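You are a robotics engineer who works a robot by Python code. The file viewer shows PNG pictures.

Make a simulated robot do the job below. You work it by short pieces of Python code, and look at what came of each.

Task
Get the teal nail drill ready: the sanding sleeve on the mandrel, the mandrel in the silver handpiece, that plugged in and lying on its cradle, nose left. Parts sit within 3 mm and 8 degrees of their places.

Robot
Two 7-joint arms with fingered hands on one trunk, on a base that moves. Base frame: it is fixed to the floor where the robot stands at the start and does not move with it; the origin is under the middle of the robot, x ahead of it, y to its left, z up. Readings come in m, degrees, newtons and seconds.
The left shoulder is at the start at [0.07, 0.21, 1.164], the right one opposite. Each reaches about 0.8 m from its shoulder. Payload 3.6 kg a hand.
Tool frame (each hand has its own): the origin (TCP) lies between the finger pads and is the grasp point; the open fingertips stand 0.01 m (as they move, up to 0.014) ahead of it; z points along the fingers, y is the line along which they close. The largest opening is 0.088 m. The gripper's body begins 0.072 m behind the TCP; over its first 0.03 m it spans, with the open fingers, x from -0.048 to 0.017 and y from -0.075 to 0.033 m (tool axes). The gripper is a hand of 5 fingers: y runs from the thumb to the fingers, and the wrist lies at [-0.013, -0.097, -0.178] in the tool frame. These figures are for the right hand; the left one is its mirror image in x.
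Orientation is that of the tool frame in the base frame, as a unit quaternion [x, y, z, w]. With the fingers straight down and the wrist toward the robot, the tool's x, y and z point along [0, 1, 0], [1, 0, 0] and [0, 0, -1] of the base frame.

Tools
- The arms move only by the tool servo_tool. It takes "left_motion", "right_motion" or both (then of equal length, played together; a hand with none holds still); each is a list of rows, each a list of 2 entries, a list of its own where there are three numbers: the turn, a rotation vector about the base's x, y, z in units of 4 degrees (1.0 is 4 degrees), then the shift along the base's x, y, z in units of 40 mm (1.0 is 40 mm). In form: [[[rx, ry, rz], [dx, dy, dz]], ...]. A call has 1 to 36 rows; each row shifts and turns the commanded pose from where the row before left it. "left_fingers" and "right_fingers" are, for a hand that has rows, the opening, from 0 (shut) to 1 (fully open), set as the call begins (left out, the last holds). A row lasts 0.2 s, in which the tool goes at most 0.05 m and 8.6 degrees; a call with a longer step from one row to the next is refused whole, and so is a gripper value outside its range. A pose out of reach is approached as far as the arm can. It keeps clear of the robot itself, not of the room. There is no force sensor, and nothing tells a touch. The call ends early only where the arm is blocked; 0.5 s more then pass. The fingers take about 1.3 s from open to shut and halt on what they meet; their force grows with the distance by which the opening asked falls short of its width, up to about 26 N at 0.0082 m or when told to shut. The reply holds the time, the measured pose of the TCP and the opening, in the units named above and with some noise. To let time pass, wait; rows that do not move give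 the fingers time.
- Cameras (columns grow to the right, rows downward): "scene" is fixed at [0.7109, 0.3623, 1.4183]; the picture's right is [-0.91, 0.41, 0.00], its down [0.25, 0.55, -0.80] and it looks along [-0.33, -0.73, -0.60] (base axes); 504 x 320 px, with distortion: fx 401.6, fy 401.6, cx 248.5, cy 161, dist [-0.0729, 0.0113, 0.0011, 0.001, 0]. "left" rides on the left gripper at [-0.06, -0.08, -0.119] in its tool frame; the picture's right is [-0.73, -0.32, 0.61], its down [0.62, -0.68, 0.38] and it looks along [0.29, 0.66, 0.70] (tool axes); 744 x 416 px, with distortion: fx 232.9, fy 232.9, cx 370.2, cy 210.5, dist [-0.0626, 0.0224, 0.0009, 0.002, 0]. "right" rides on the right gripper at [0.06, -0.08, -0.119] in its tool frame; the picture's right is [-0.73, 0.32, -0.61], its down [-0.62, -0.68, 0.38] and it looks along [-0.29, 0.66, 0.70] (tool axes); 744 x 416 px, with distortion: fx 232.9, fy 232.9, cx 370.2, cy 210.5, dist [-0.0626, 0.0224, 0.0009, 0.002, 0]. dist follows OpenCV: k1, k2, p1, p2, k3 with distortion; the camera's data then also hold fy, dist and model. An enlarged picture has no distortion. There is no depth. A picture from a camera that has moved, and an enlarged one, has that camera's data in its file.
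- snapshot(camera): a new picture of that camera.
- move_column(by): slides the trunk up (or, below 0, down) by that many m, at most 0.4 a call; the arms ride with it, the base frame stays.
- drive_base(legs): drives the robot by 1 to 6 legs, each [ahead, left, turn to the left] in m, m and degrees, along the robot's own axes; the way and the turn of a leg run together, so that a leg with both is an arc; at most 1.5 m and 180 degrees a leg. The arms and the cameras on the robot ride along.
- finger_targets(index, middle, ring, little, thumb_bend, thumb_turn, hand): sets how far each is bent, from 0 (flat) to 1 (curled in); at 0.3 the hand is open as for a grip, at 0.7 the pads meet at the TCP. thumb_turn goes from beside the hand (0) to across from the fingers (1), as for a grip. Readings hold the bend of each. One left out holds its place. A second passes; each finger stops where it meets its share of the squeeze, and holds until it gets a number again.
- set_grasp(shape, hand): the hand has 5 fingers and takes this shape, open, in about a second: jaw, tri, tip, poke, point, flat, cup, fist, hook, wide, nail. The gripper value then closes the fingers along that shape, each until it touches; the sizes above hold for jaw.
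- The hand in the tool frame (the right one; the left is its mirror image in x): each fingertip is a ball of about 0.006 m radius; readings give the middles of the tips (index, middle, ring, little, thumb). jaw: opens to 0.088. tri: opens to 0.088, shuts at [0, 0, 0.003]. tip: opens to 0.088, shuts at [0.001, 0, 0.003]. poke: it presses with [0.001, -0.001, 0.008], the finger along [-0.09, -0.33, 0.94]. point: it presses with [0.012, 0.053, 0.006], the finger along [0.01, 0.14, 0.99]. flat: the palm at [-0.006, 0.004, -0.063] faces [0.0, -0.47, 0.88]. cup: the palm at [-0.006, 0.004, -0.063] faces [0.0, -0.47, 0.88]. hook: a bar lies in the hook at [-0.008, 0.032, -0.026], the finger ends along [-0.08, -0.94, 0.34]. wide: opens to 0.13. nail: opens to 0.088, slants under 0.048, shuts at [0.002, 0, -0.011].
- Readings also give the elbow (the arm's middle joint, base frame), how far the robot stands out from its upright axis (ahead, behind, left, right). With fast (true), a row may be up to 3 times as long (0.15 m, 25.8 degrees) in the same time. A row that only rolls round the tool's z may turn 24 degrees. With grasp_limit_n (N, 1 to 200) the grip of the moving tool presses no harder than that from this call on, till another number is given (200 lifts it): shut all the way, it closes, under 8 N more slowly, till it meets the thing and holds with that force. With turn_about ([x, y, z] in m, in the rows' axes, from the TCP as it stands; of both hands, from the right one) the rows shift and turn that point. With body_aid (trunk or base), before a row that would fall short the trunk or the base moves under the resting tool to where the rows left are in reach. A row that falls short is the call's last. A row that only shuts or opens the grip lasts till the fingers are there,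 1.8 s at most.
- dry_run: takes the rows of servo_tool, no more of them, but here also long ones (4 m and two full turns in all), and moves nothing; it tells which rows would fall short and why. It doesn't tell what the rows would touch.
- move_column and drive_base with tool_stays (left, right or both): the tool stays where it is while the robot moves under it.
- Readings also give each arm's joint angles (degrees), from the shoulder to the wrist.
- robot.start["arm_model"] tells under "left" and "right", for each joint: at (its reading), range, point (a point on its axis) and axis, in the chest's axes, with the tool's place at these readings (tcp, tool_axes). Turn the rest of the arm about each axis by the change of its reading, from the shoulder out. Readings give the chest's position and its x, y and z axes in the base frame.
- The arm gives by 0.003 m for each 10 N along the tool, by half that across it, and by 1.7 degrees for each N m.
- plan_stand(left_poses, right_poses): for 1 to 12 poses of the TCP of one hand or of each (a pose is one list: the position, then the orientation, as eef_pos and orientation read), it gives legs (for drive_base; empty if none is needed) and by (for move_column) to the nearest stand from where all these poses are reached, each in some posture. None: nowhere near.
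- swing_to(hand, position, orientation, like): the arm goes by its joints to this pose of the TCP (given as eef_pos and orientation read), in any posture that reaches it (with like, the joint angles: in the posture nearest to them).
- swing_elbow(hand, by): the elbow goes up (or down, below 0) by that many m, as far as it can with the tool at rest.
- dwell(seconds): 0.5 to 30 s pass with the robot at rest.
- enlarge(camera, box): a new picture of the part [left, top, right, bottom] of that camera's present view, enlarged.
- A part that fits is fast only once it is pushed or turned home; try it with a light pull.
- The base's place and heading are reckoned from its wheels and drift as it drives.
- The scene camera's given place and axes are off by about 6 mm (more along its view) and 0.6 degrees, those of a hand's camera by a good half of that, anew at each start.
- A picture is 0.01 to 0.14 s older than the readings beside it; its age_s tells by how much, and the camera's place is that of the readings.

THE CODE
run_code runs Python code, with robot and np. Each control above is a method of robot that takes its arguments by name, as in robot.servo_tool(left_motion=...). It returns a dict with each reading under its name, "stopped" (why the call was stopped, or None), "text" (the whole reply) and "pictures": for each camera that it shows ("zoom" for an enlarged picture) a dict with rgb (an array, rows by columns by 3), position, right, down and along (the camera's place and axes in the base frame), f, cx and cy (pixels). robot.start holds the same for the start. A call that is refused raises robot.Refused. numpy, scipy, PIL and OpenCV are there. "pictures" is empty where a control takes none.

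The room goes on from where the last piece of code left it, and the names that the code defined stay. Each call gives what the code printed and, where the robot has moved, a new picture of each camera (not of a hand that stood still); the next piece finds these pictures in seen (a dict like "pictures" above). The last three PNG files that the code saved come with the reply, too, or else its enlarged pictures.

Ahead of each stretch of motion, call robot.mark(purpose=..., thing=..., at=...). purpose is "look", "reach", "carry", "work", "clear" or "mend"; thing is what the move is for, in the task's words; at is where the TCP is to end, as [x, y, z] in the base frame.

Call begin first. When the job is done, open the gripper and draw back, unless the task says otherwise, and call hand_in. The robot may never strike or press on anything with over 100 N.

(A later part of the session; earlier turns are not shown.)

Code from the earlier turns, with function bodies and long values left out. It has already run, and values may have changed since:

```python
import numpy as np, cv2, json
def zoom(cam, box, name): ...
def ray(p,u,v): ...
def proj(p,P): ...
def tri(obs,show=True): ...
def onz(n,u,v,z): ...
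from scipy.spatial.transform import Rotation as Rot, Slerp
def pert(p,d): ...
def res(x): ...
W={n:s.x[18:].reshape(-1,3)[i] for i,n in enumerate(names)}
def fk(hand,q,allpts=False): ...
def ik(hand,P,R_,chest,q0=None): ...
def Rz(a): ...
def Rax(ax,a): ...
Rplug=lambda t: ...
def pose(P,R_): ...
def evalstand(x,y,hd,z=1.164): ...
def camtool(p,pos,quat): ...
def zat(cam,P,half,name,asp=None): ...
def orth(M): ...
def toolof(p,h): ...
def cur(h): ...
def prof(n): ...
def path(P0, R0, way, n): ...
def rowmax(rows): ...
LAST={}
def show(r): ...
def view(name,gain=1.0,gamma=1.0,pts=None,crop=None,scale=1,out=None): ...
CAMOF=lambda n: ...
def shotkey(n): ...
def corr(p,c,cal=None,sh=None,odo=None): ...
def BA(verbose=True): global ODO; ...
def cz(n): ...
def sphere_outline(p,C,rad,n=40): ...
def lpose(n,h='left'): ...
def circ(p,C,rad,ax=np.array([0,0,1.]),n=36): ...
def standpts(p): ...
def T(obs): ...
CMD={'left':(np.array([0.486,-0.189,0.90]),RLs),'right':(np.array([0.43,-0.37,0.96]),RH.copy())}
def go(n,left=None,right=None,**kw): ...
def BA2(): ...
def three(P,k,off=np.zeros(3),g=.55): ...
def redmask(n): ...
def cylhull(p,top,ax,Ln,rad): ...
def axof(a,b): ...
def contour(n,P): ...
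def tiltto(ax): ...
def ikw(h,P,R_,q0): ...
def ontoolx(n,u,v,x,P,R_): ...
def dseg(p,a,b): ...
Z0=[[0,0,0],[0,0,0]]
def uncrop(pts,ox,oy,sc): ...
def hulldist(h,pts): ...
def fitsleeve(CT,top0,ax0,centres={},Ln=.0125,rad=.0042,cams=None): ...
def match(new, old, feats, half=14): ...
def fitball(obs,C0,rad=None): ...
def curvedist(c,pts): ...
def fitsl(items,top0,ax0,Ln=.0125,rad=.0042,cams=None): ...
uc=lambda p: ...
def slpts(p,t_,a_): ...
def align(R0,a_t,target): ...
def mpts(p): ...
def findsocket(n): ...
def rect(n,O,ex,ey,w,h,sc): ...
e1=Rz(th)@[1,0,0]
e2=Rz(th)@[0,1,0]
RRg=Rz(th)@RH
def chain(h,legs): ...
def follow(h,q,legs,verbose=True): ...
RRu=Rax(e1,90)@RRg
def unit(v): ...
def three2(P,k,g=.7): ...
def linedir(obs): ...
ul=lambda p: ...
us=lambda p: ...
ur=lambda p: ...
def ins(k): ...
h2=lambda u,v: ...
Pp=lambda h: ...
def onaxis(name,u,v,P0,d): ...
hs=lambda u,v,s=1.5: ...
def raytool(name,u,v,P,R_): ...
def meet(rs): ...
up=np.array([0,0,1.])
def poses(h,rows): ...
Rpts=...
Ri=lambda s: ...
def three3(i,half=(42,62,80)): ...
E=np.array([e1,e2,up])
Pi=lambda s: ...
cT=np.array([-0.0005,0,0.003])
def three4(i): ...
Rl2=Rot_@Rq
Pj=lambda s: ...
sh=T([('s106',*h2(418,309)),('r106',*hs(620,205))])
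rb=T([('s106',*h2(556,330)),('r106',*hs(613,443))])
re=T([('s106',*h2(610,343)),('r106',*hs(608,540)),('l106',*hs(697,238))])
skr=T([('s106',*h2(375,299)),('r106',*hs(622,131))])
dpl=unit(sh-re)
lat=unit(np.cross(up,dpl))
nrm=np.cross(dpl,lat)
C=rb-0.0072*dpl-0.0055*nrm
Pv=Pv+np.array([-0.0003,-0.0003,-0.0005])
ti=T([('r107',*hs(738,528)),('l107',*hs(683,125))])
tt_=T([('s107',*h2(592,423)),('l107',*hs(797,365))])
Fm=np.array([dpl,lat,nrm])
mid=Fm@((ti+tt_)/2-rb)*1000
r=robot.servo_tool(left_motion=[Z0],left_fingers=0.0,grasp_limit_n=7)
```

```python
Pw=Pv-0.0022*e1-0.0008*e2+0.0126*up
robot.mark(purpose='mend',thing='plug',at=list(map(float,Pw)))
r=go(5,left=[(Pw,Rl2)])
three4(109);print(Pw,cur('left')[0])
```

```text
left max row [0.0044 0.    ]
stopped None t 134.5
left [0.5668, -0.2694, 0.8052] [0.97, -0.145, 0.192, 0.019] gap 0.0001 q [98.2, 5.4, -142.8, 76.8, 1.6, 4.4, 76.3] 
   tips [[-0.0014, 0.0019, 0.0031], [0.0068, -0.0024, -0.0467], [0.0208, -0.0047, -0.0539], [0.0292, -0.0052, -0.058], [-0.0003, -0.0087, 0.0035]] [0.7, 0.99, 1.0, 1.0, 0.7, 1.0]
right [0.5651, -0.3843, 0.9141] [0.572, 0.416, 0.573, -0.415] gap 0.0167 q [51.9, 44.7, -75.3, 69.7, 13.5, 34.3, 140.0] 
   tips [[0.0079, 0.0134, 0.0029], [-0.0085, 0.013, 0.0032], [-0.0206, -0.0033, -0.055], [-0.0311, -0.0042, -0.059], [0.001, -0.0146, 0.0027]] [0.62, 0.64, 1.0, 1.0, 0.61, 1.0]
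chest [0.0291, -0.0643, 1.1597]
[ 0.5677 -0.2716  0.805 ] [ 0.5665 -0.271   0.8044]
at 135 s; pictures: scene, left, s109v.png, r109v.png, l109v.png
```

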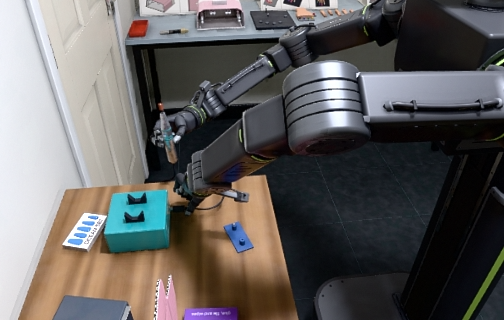

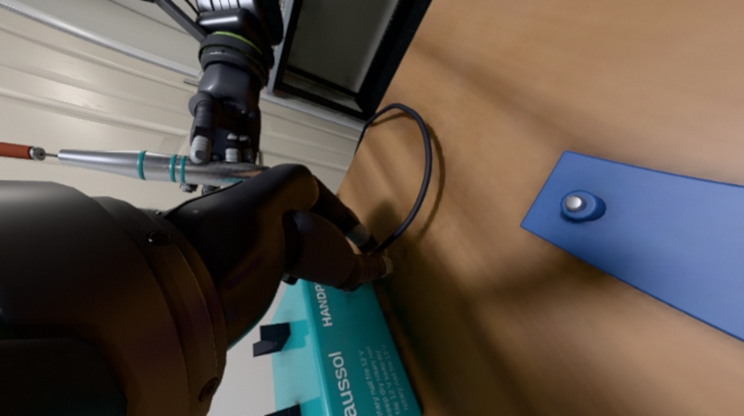

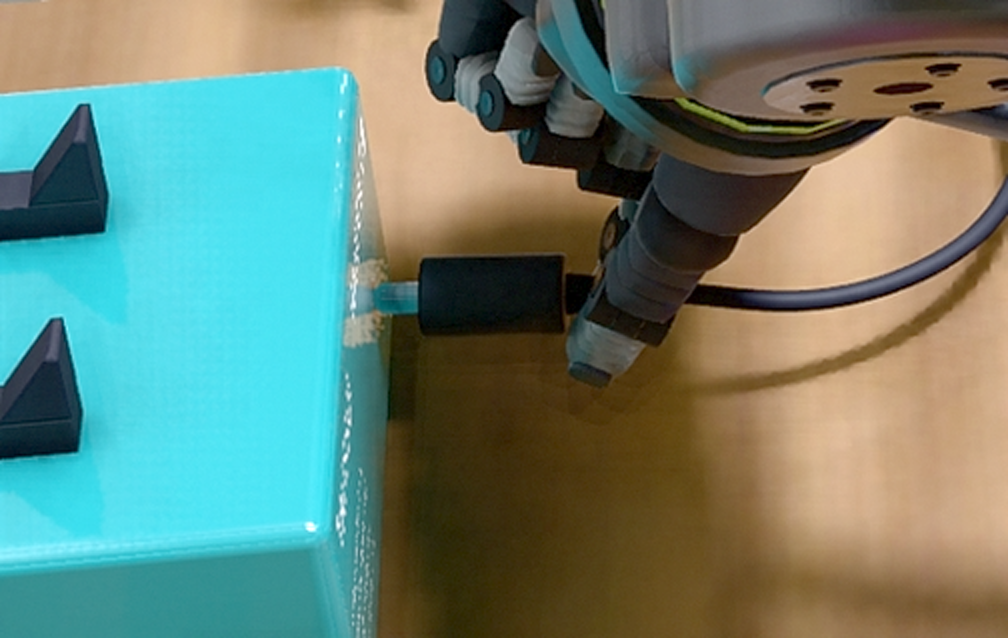

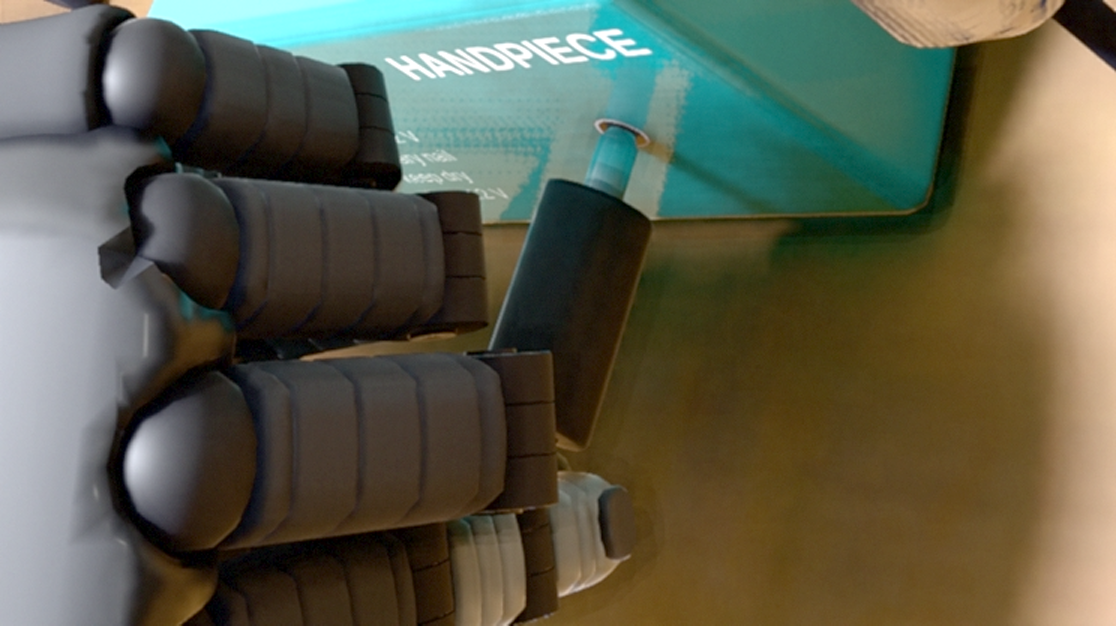

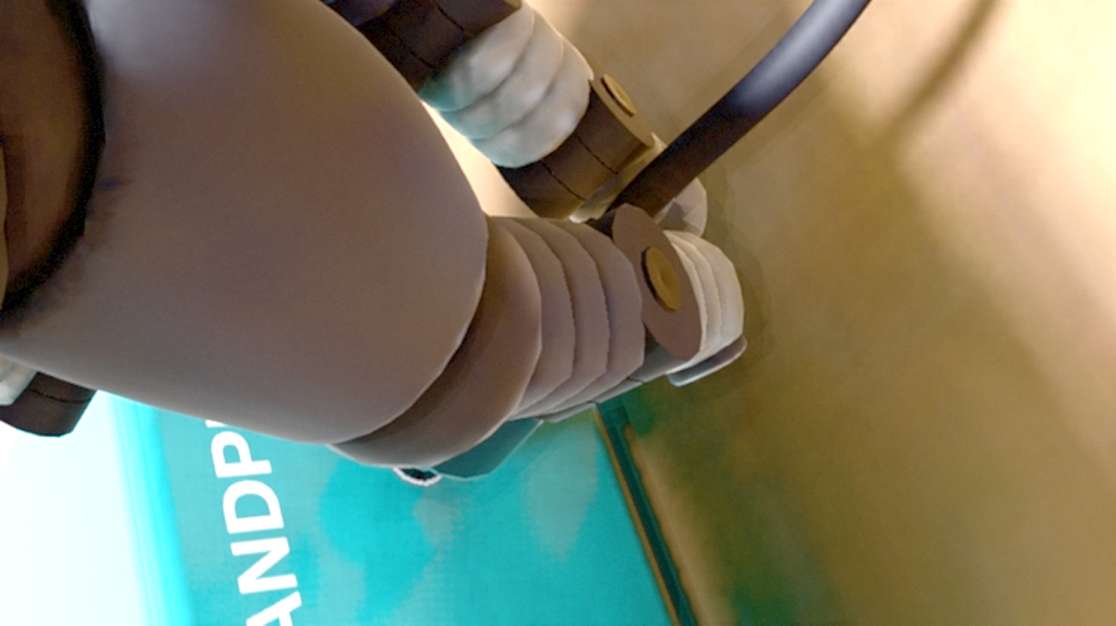

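```python
def plugpose(i,s_sh,s_rb,r_sh,r_rb,s_sk=(375,299),r_sk=(622,131)):
    sh=T([(f's{i}',*h2(*s_sh)),(f'r{i}',*hs(*r_sh))]);rb=T([(f's{i}',*h2(*s_rb)),(f'r{i}',*hs(*r_rb))]);k=T([(f's{i}',*h2(*s_sk)),(f'r{i}',*hs(*r_sk))])
    d=unit(sh-rb);print('dir',E@d,'tip',E@(sh+0.0093*d-k)*1000,'shoulder',E@(sh-k)*1000,'rear',E@(rb-k)*1000);return sh,rb,k
_=plugpose(109,(420,297),(564,293),(600,202),(528,431))
for s in (0,-0.0085,-0.0345): print(proj(cz('s109'),_[2]+s*e1)*2,proj(cz('r109'),_[2]+s*e1)*1.5)
```

```text
[ 0.5982 -0.2795  0.8092] res mm [np.float64(0.4), np.float64(0.4)]
[ 0.5736 -0.2699  0.8087] res mm [np.float64(0.6), np.float64(0.6)]
[ 0.6062 -0.2826  0.8093] res mm [np.float64(0.0), np.float64(0.0)]
dir [ 0.998  -0.0607  0.0171] tip [ 0.7277 -0.0541  0.0557] shoulder [-8.5538  0.5099 -0.1033] rear [-34.8772   2.1096  -0.5542]
[374.2803 298.4475] [621.7052 131.091 ]
[421.2341 294.5908] [602.2558 197.7287]
[564.3762 282.8334] [537.0661 421.0821]
at 135 s; pictures: none, as the robot has not moved
```

```python
Px=Pw-0.0024*e2+0.0005*up
robot.mark(purpose='work',thing='plug',at=list(map(float,Px+0.008*e1)))
r=go(7,left=[(Px+0.0015*e1,Rl2),(Px+0.008*e1,Rl2)],grasp_limit_n=12)
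three4(110);print(CMD['left'][0],cur('left')[0])
```

```text
left max row [0.0022 0.    ]
stopped None t 136.3
left [0.5718, -0.2752, 0.8075] [0.97, -0.146, 0.192, 0.018] gap 0.0001 q [97.9, 4.4, -143.0, 74.2, 1.9, 6.3, 76.6] 
   tips [[-0.002, -0.0009, 0.003], [0.0071, -0.002, -0.0483], [0.0212, -0.0034, -0.054], [0.0306, -0.0047, -0.0592], [-0.0016, -0.0063, 0.0031]] [0.71, 1.0, 1.0, 1.0, 0.7, 1.0]
right [0.5656, -0.3845, 0.9145] [0.572, 0.416, 0.573, -0.415] gap 0.0168 q [51.9, 44.6, -75.4, 69.5, 13.4, 34.4, 140.1] 
   tips [[0.0066, 0.0139, 0.0029], [-0.0085, 0.013, 0.0032], [-0.0206, -0.0033, -0.055], [-0.0311, -0.0042, -0.059], [0.0002, -0.0148, 0.0019]] [0.63, 0.64, 1.0, 1.0, 0.61, 1.0]
chest [0.0271, -0.0636, 1.1586]
[ 0.5746 -0.2763  0.8055] [ 0.5715 -0.2757  0.8061]
at 137 s; pictures: scene, left, s110v.png, r110v.png, l110v.png
```

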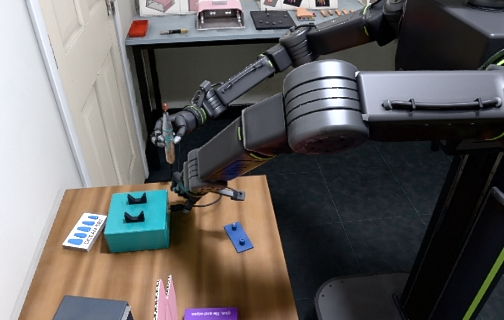

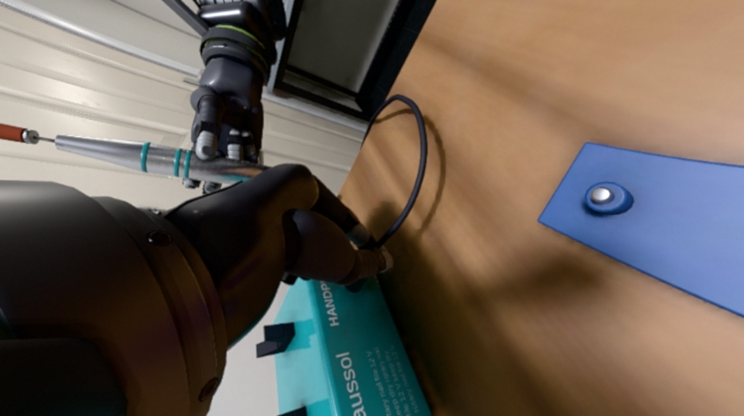

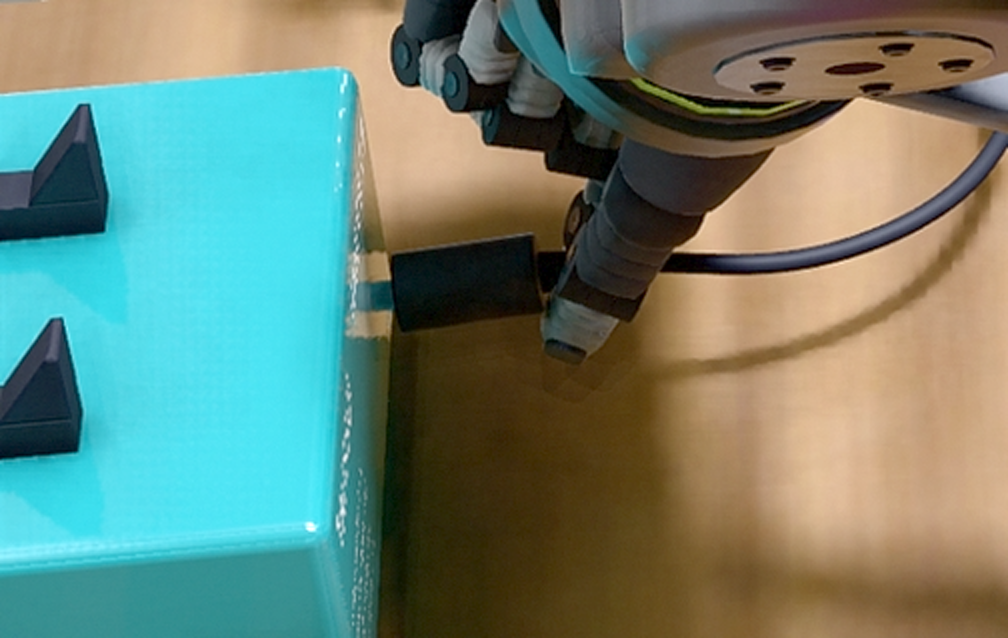

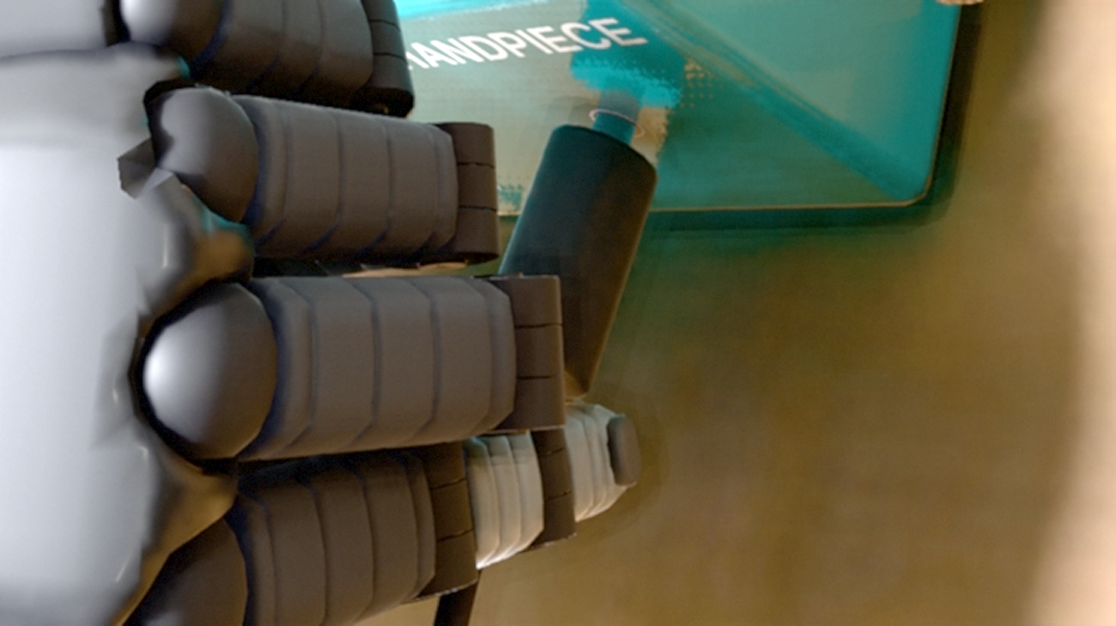

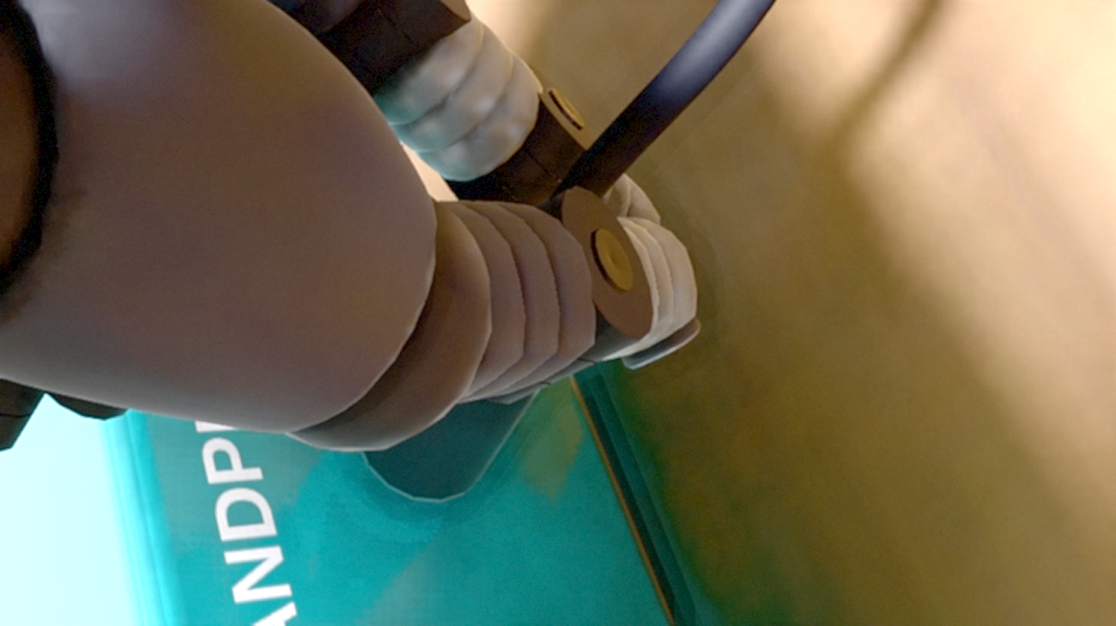

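```python
_=plugpose(110,(396,293),(538,274),(605,150),(530,376),r_sk=(616,124))
```

```text
[ 0.6026 -0.2811  0.8108] res mm [np.float64(0.2), np.float64(0.2)]
[ 0.5773 -0.2731  0.8123] res mm [np.float64(0.4), np.float64(0.4)]
[ 0.6063 -0.2819  0.81  ] res mm [np.float64(0.1), np.float64(0.1)]
dir [ 0.9984  0.0058 -0.0561] tip [ 5.5049 -0.3041  0.2432] shoulder [-3.7802 -0.3581  0.765 ] rear [-30.2659  -0.5124   2.2533]
at 137 s; pictures: none, as the robot has not moved
```

```python
P0=CMD['left'][0];Py=P0-0.0024*up+0.0002*e2
robot.mark(purpose='work',thing='plug',at=list(map(float,Py+0.006*e1)))
r=go(6,left=[(Py+0.001*e1,Rl2),(Py+0.006*e1,Rl2)])
three4(111);print(CMD['left'][0],cur('left')[0])
```

```text
left max row [0.002 0.   ]
stopped None t 137.9
left [0.5763, -0.2768, 0.806] [0.97, -0.145, 0.192, 0.018] gap 0.0001 q [97.1, 4.0, -143.0, 72.3, 1.9, 7.4, 76.5] 
   tips [[-0.0018, -0.0001, 0.0014], [0.0071, -0.002, -0.0483], [0.0212, -0.0034, -0.054], [0.0306, -0.0047, -0.0592], [-0.0016, -0.0063, 0.0031]] [0.71, 1.0, 1.0, 1.0, 0.7, 1.0]
right [0.5659, -0.3846, 0.9144] [0.572, 0.416, 0.573, -0.415] gap 0.0165 q [52.0, 44.6, -75.4, 69.5, 13.4, 34.4, 140.1] 
   tips [[0.0066, 0.0139, 0.0029], [-0.0064, 0.0141, 0.0033], [-0.0206, -0.0033, -0.055], [-0.0311, -0.0042, -0.059], [-0.0013, -0.0153, 0.0021]] [0.63, 0.63, 1.0, 1.0, 0.61, 1.0]
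chest [0.0272, -0.0637, 1.1586]
[ 0.5803 -0.278   0.8031] [ 0.5767 -0.2759  0.805 ]
at 138 s; pictures: scene, left, s111v.png, r111v.png, l111v.png
```

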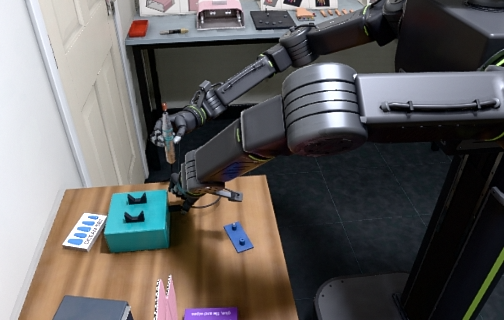

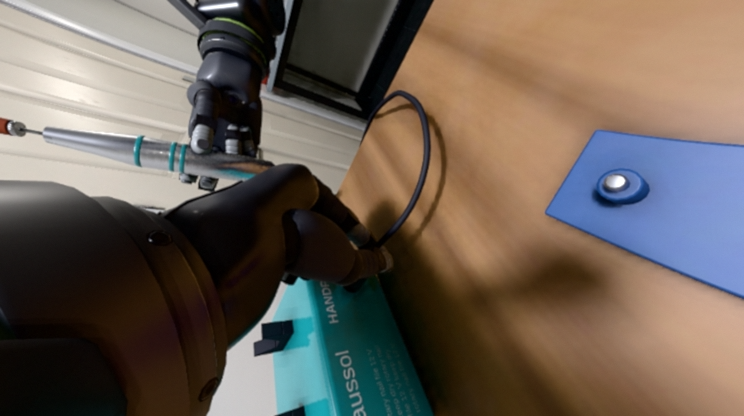

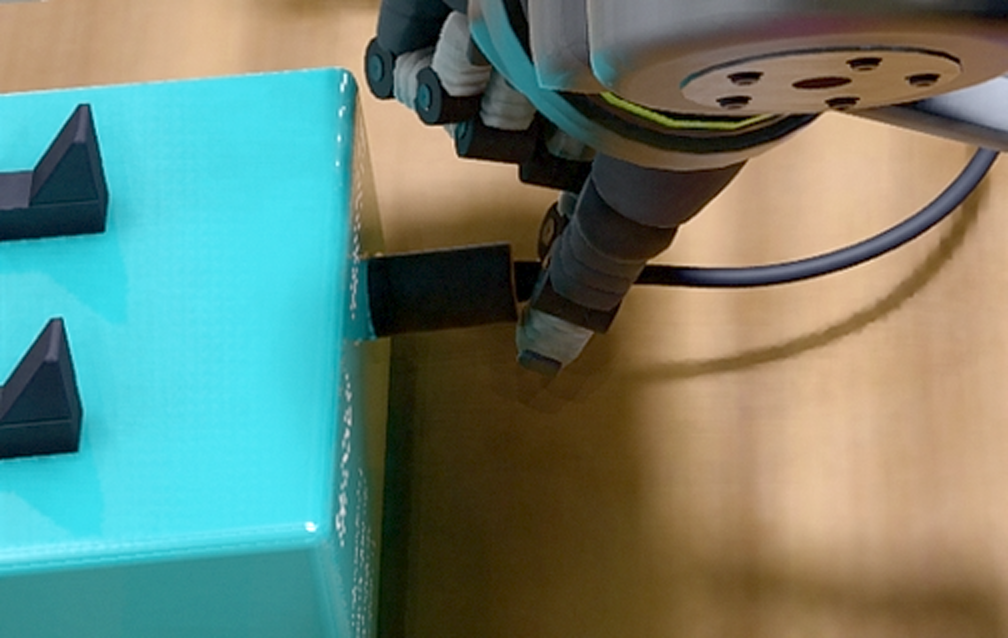

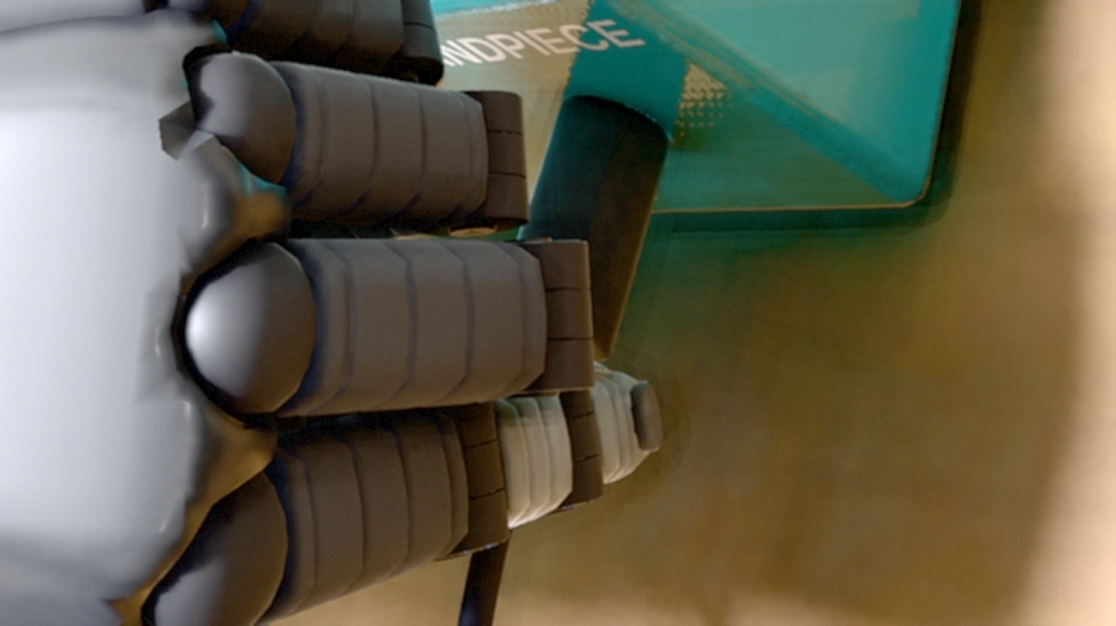

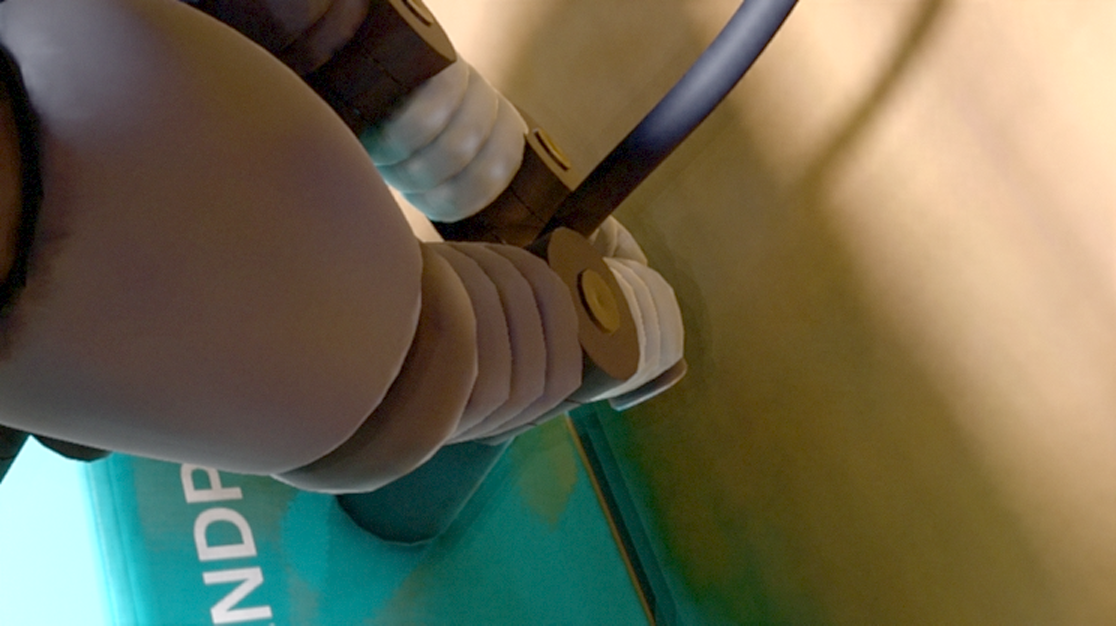

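```python
Pz=CMD['left'][0]-0.008*e1+0.0015*up
robot.mark(purpose='work',thing='plug',at=list(map(float,Pz)))
r=go(3,left=[(Pz,Rl2)])
three4(112);print(CMD['left'][0],cur('left')[0])
```

```text
left max row [0.0027 0.    ]
stopped None t 139.2
left [0.5733, -0.2751, 0.806] [0.97, -0.144, 0.193, 0.019] gap 0.0001 q [97.8, 4.4, -143.0, 74.3, 2.0, 6.0, 76.5] 
   tips [[-0.0027, -0.0008, 0.0019], [0.0071, -0.002, -0.0483], [0.0215, -0.0034, -0.0547], [0.0318, -0.0039, -0.0585], [0.0006, -0.0048, 0.003]] [0.71, 1.0, 1.0, 1.0, 0.7, 1.0]
right [0.5674, -0.3851, 0.9147] [0.572, 0.416, 0.572, -0.415] gap 0.017 q [51.9, 44.8, -75.3, 69.9, 13.5, 34.3, 140.0] 
   tips [[0.0066, 0.0139, 0.0029], [-0.0064, 0.0141, 0.0033], [-0.0206, -0.0033, -0.055], [-0.0311, -0.0042, -0.059], [0.0001, -0.015, 0.0028]] [0.63, 0.64, 1.0, 1.0, 0.61, 1.0]
chest [0.0291, -0.0644, 1.1608]
[ 0.5727 -0.2755  0.8046] [ 0.574  -0.2749  0.8046]
at 139 s; pictures: scene, left, s112v.png, r112v.png, l112v.png
```

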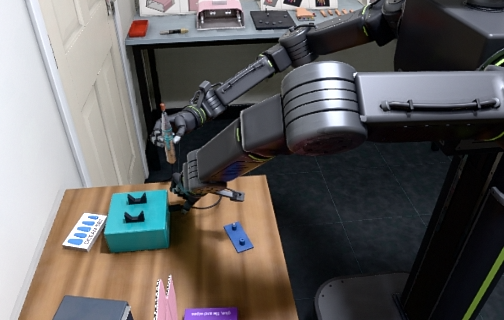

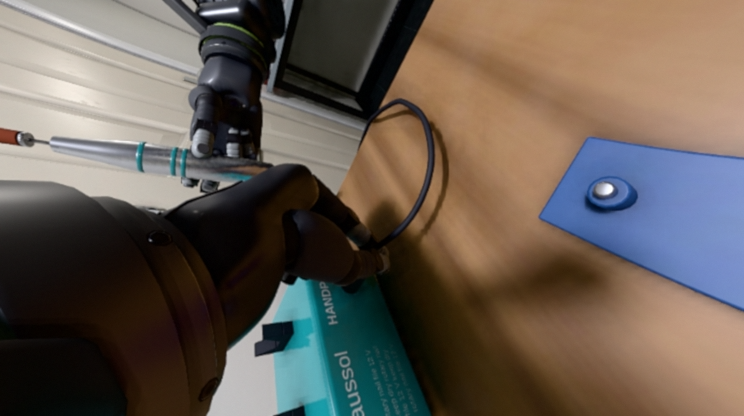

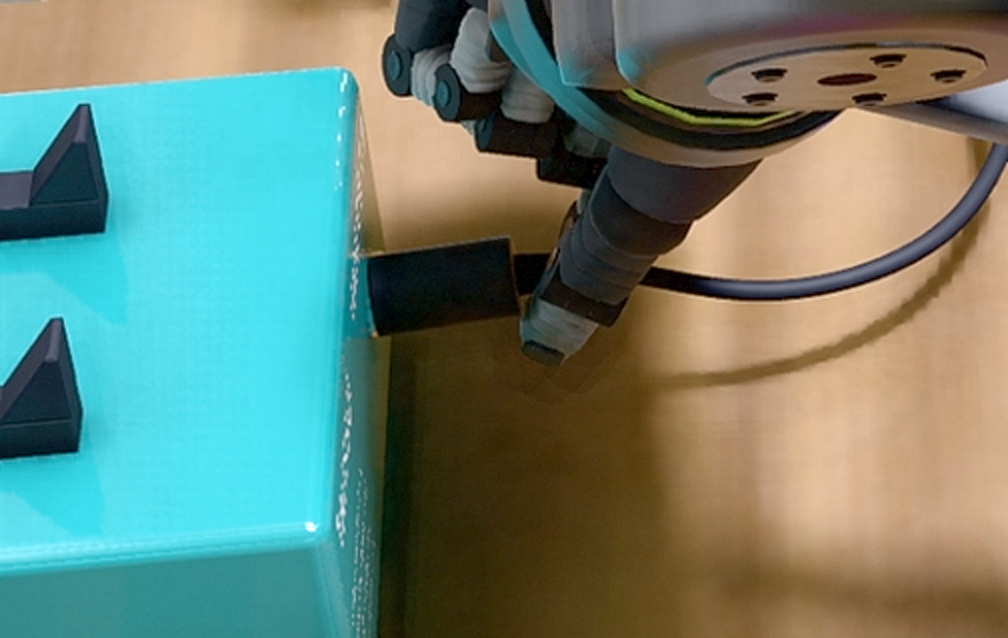

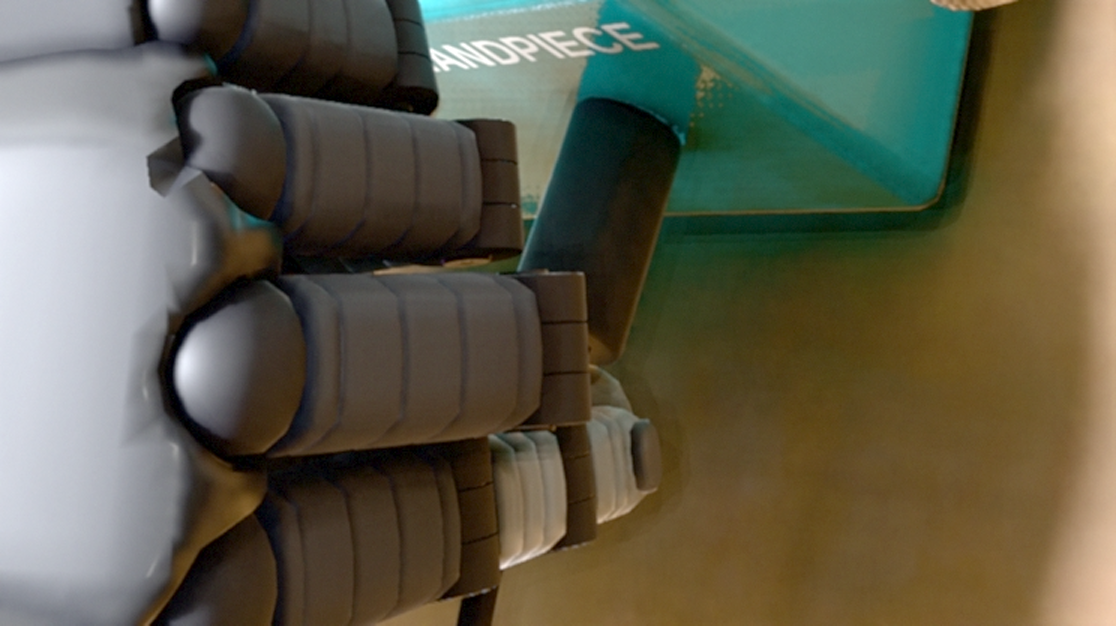

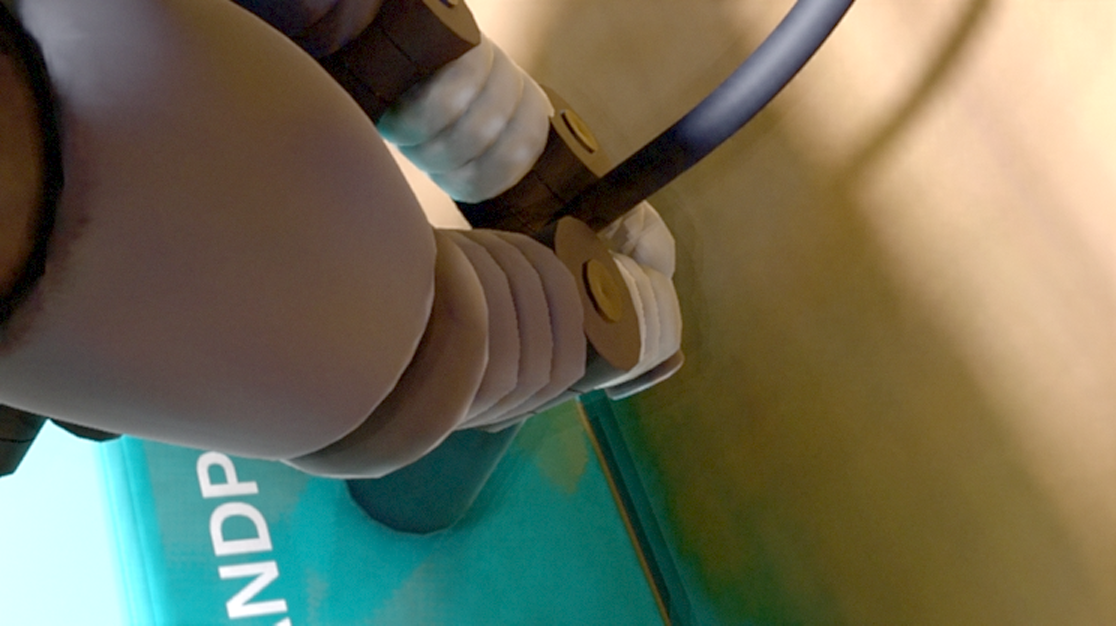

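```python
cc=(W['cr1']+W['cr2'])/2+0.002*e1
zat('scene',cc,42,'s113');zat('left',cc,90,'l113');zoom('right',[200,100,520,279],'r113')
pts=[W['cr1']+0.002*e1,W['cr2']+0.002*e1]
view('s113',1.3,0.7,scale=2,pts=[proj(cz('s113'),p) for p in pts]);view('l113',1.3,0.7,scale=1.5,pts=[proj(cz('l113'),p) for p in pts]);view('r113',1.3,0.7,scale=1.5)
print(cc,[proj(cz('s113'),p)*2 for p in pts])
```

```text
[ 0.6749 -0.2683  0.8498] [array([474.6773, 400.1023]), array([509.5334, 183.4276])]
at 139 s; pictures: s113v.png, l113v.png, r113v.png
```

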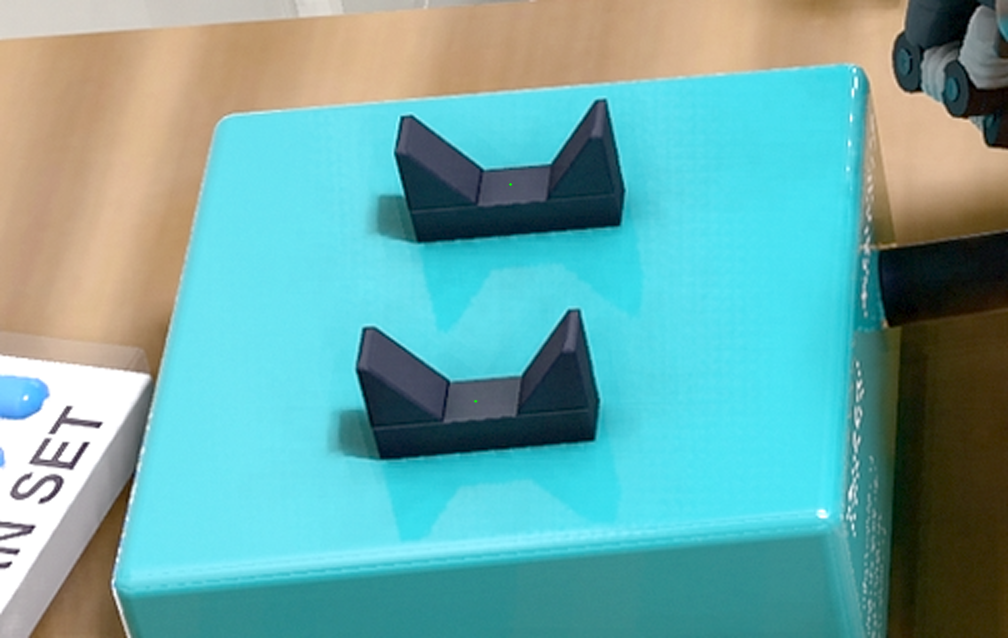

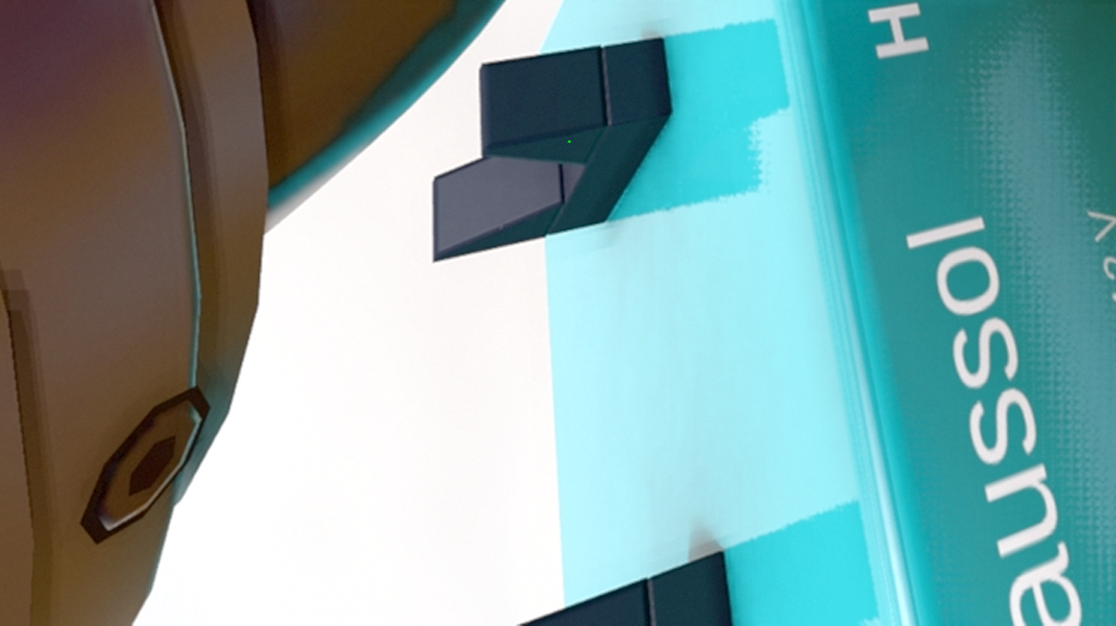

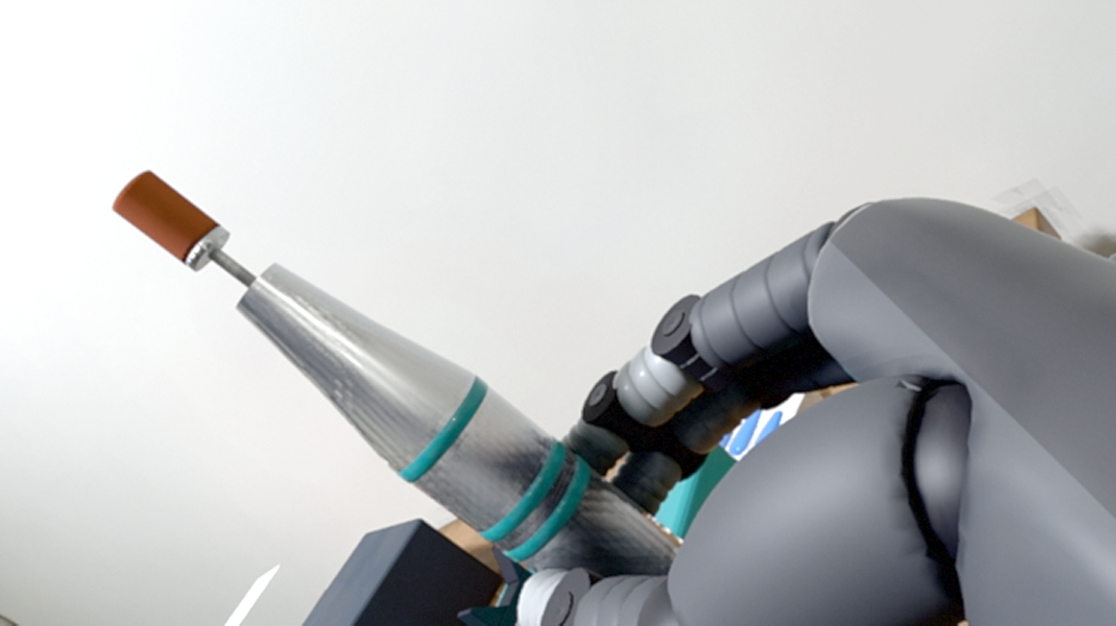

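```python
c1=onz(cz('s113'),*h2(483,398.5),0.8498);c2=onz(cz('s113'),*h2(515,185),0.8498);CC=(c1+c2)/2;print(c1,c2,CC,np.degrees(np.arctan2(*(c1-c2)[[1,0]]))-90)
zat('scene',[0.567,-0.385,0.925],65,'s114');zoom('left',[0,20,300,188],'l114')
view('s114',1.3,0.7,scale=2);view('l114',1.2,0.8,scale=1.5)
```

```text
[ 0.6819 -0.2424  0.8498] [ 0.6658 -0.2936  0.8498] [ 0.6739 -0.268   0.8498] -17.480506109044185
at 139 s; pictures: l114.png, s114v.png, l114v.png
```

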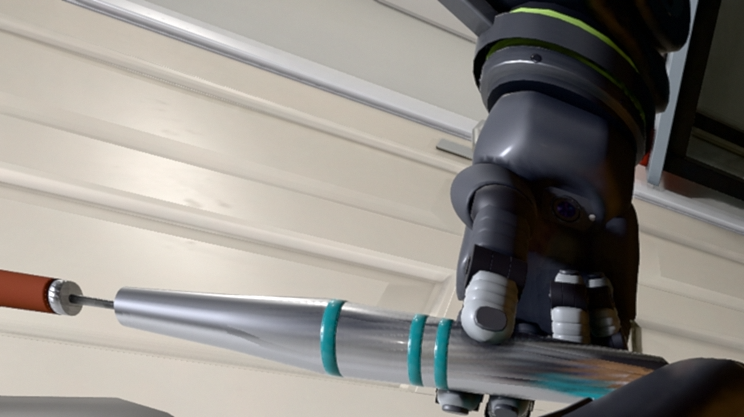

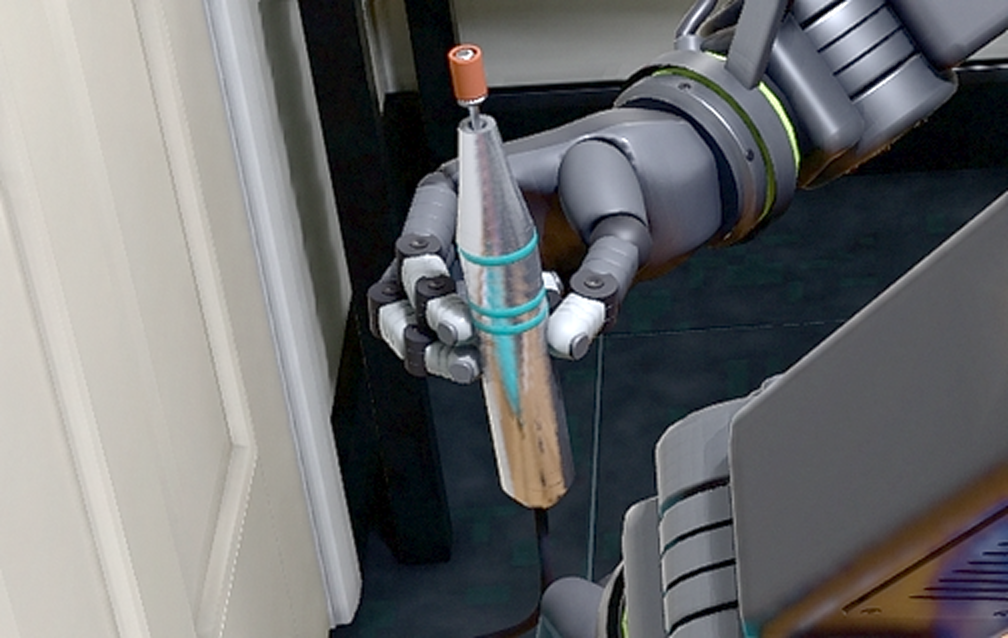

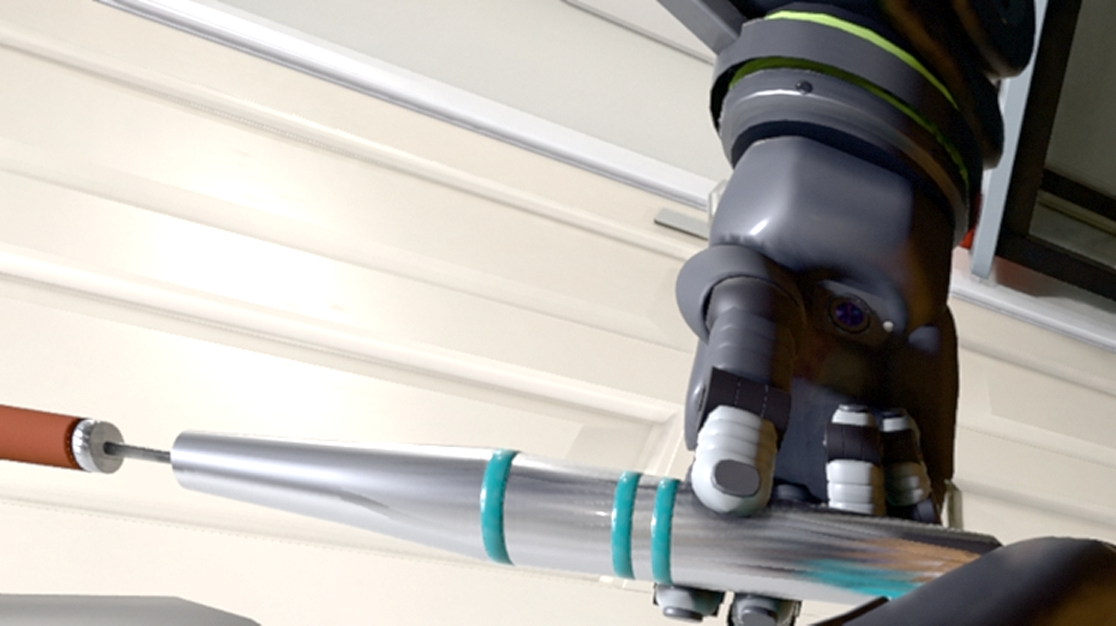

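```python
nose=T([('s114',*h2(476,124)),('l114',*hs(184,459)),('r113',*hs(256,285))])
rg=T([('s114',*h2(498,244)),('l114',*hs(507,506)),('r113',*hs(443,427))])
d=linedir([('s114',h2(465,53),h2(537,482)),('r113',hs(131,189),hs(443,427)),('l114',hs(107,448),hs(800,551))])
Pr=np.array([0.5668,-0.385,0.9145])
aT=RRu.T@d;nT=RRu.T@(nose-Pr);print('axis',aT,'nose',nT,'at tcp',nT-aT*nT[0]/aT[0],'ring',RRu.T@(rg-Pr))
```

```text
[ 0.568  -0.3802  0.9866] res mm [np.float64(0.8), np.float64(0.5), np.float64(0.7)]
[ 0.5671 -0.3809  0.9478] res mm [np.float64(0.5), np.float64(0.6), np.float64(0.5)]
dir [0.0187 0.03   0.9994] res deg [ 0.15  0.07 -0.1 ]
axis [0.9994 0.0085 0.0343] nose [ 0.0721 -0.0003  0.005 ] at tcp [ 0.     -0.0009  0.0025] ring [ 0.0333 -0.001   0.004 ]
at 139 s; pictures: none, as the robot has not moved
```

```python
aT2=unit(np.array([1,0.015,0.034]));hT=np.array([-0.003,-0.0009,0.0024])
RC=align(RRg,aT2,e2);PC=CC+0.011*up-RC@hT;print(PC)
L0=CMD['left'][0];RLo=Rz(25)@Rplug(10);PLo=np.array([0.43,0.0,0.96])
lrows=[Z0]+path(*CMD['left'],[(L0-0.002*e1+0.002*up,Rl2),(L0-0.008*e1+0.035*up,Rl2),(np.array([0.52,-0.19,0.905]),Rz(8)@Rplug(18)),(PLo,RLo)],15)
lrows+= [Z0]*6
rvR=Rot.from_matrix(RC@RRu.T).as_rotvec();RiR=lambda s:Rot.from_rotvec(s*rvR).as_matrix()@RRu
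Rway=[(np.array([0.612,-0.345,0.925]),RiR(0.45)),(PC+0.045*up-0.008*e2-0.006*e1,RiR(0.92)),(PC+0.018*up,RC)]
rrows=[Z0]*5+path(*CMD['right'],Rway,17)
print(len(lrows),len(rrows),rowmax(lrows),rowmax(rrows))
Lp=np.array([[0,0.02,0],[0,-0.02,0],[0,0.04,-0.03],[0.04,0.02,-0.03],[0.04,0.03,-0.07],[0,0.035,-0.07],[-0.06,-0.08,-0.119],[0.013,-0.097,-0.178],[0.01,-0.03,-0.11],[0.013,-0.17,-0.25]])
Rp_=np.vstack([Rpts,[[-0.013,-0.097,-0.178]]])
ds=[]
for (Pl,Rl),(Pr,Rr) in zip(poses('left',lrows),poses('right',rrows)):
    A=Pl+Lp@Rl.T;B=Pr+Rp_@Rr.T;ds.append(np.linalg.norm(A[:,None]-B[None],axis=2).min())
print(np.round(ds,3))
for Pr,Rr in poses('right',rrows)[5::2]: print('tail',E@(Pr+Rr@np.array([-0.062,0,0])-CC),'top',E@(Pr+Rr@np.array([0.095,0,0.003])-CC))
follow('right',LAST['right_joint angles'],[(17,Rway),(3,[(PC,RC)])])
print(robot.dry_run(left_motion=lrows+[Z0]*3,right_motion=rrows+path(PC+0.018*up,RC,[(PC,RC)],3))['text'][:700])
```

```text
[ 0.6756 -0.2655  0.8633]
22 22 (np.float64(0.04294498443477924), np.float64(3.7055320028580723)) (np.float64(0.02152947251967472), np.float64(9.045405248661298))
[0.076 0.077 0.077 0.078 0.082 0.102 0.135 0.168 0.197 0.225 0.25  0.27  0.284 0.291 0.289 0.266 0.247 0.235 0.229 0.227 0.227 0.227]
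tail [-0.0664 -0.1442  0.0035] top [-0.0664 -0.1398  0.1605]
tail [-0.0625 -0.1446  0.0061] top [-0.0626 -0.1276  0.1622]
tail [-0.0542 -0.1437  0.0121] top [-0.0545 -0.0992  0.1626]
tail [-0.0419 -0.1378  0.0215] top [-0.0427 -0.0551  0.155 ]
tail [-0.0281 -0.1216  0.0335] top [-0.0294 -0.0019  0.1352]
tail [-0.0162 -0.0914  0.0436] top [-0.018   0.0527  0.1059]
tail [-0.0064 -0.0695  0.0483] top [-0.0085  0.0849  0.0767]
tail [-0.0001 -0.0611  0.0371] top [-0.0024  0.0957  0.0453]
tail [ 0.0018 -0.059   0.0294] top [-0.0006  0.098   0.0317]
[  79.  -13. -147.    2.  -21.   44.  172.] 74.17 elbow [ 0.3249 -0.2909  1.0893]
[  77.  -13. -147.    2.  -21.   42.  172.] 71.74 elbow [ 0.322  -0.2903  1.0795]
right hand would fall short: row 16, 17, 18, 19, 20, 21, 22, 23, 24, 25 (row 16: joint 3, 7 at its end (1 is at the shoulder); short by 0.02 m and 9.0 degrees; another posture of the arm reaches the last pose; with body_aid the robot looks for a place from which the rows are in reach)
left fingertips at the last pose, as now bent (base frame): [[0.428, 0.002, 0.959], [0.428, 0.003, 1.01], [0.44, 0.005, 1.019], [0.449, 0.007, 1.024], [0.43, 0.006, 0.958]]
right fingertips at the last pose, as now bent (base frame): [[0.692, -0.263, 0.861], [0.688, -0.277, 0.86], [0.666, -0.287, 0.918], [0.663, -0.296, 0.921], [0.662, -0.262, 0.861]]
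at 139 s; pictures: scene
```

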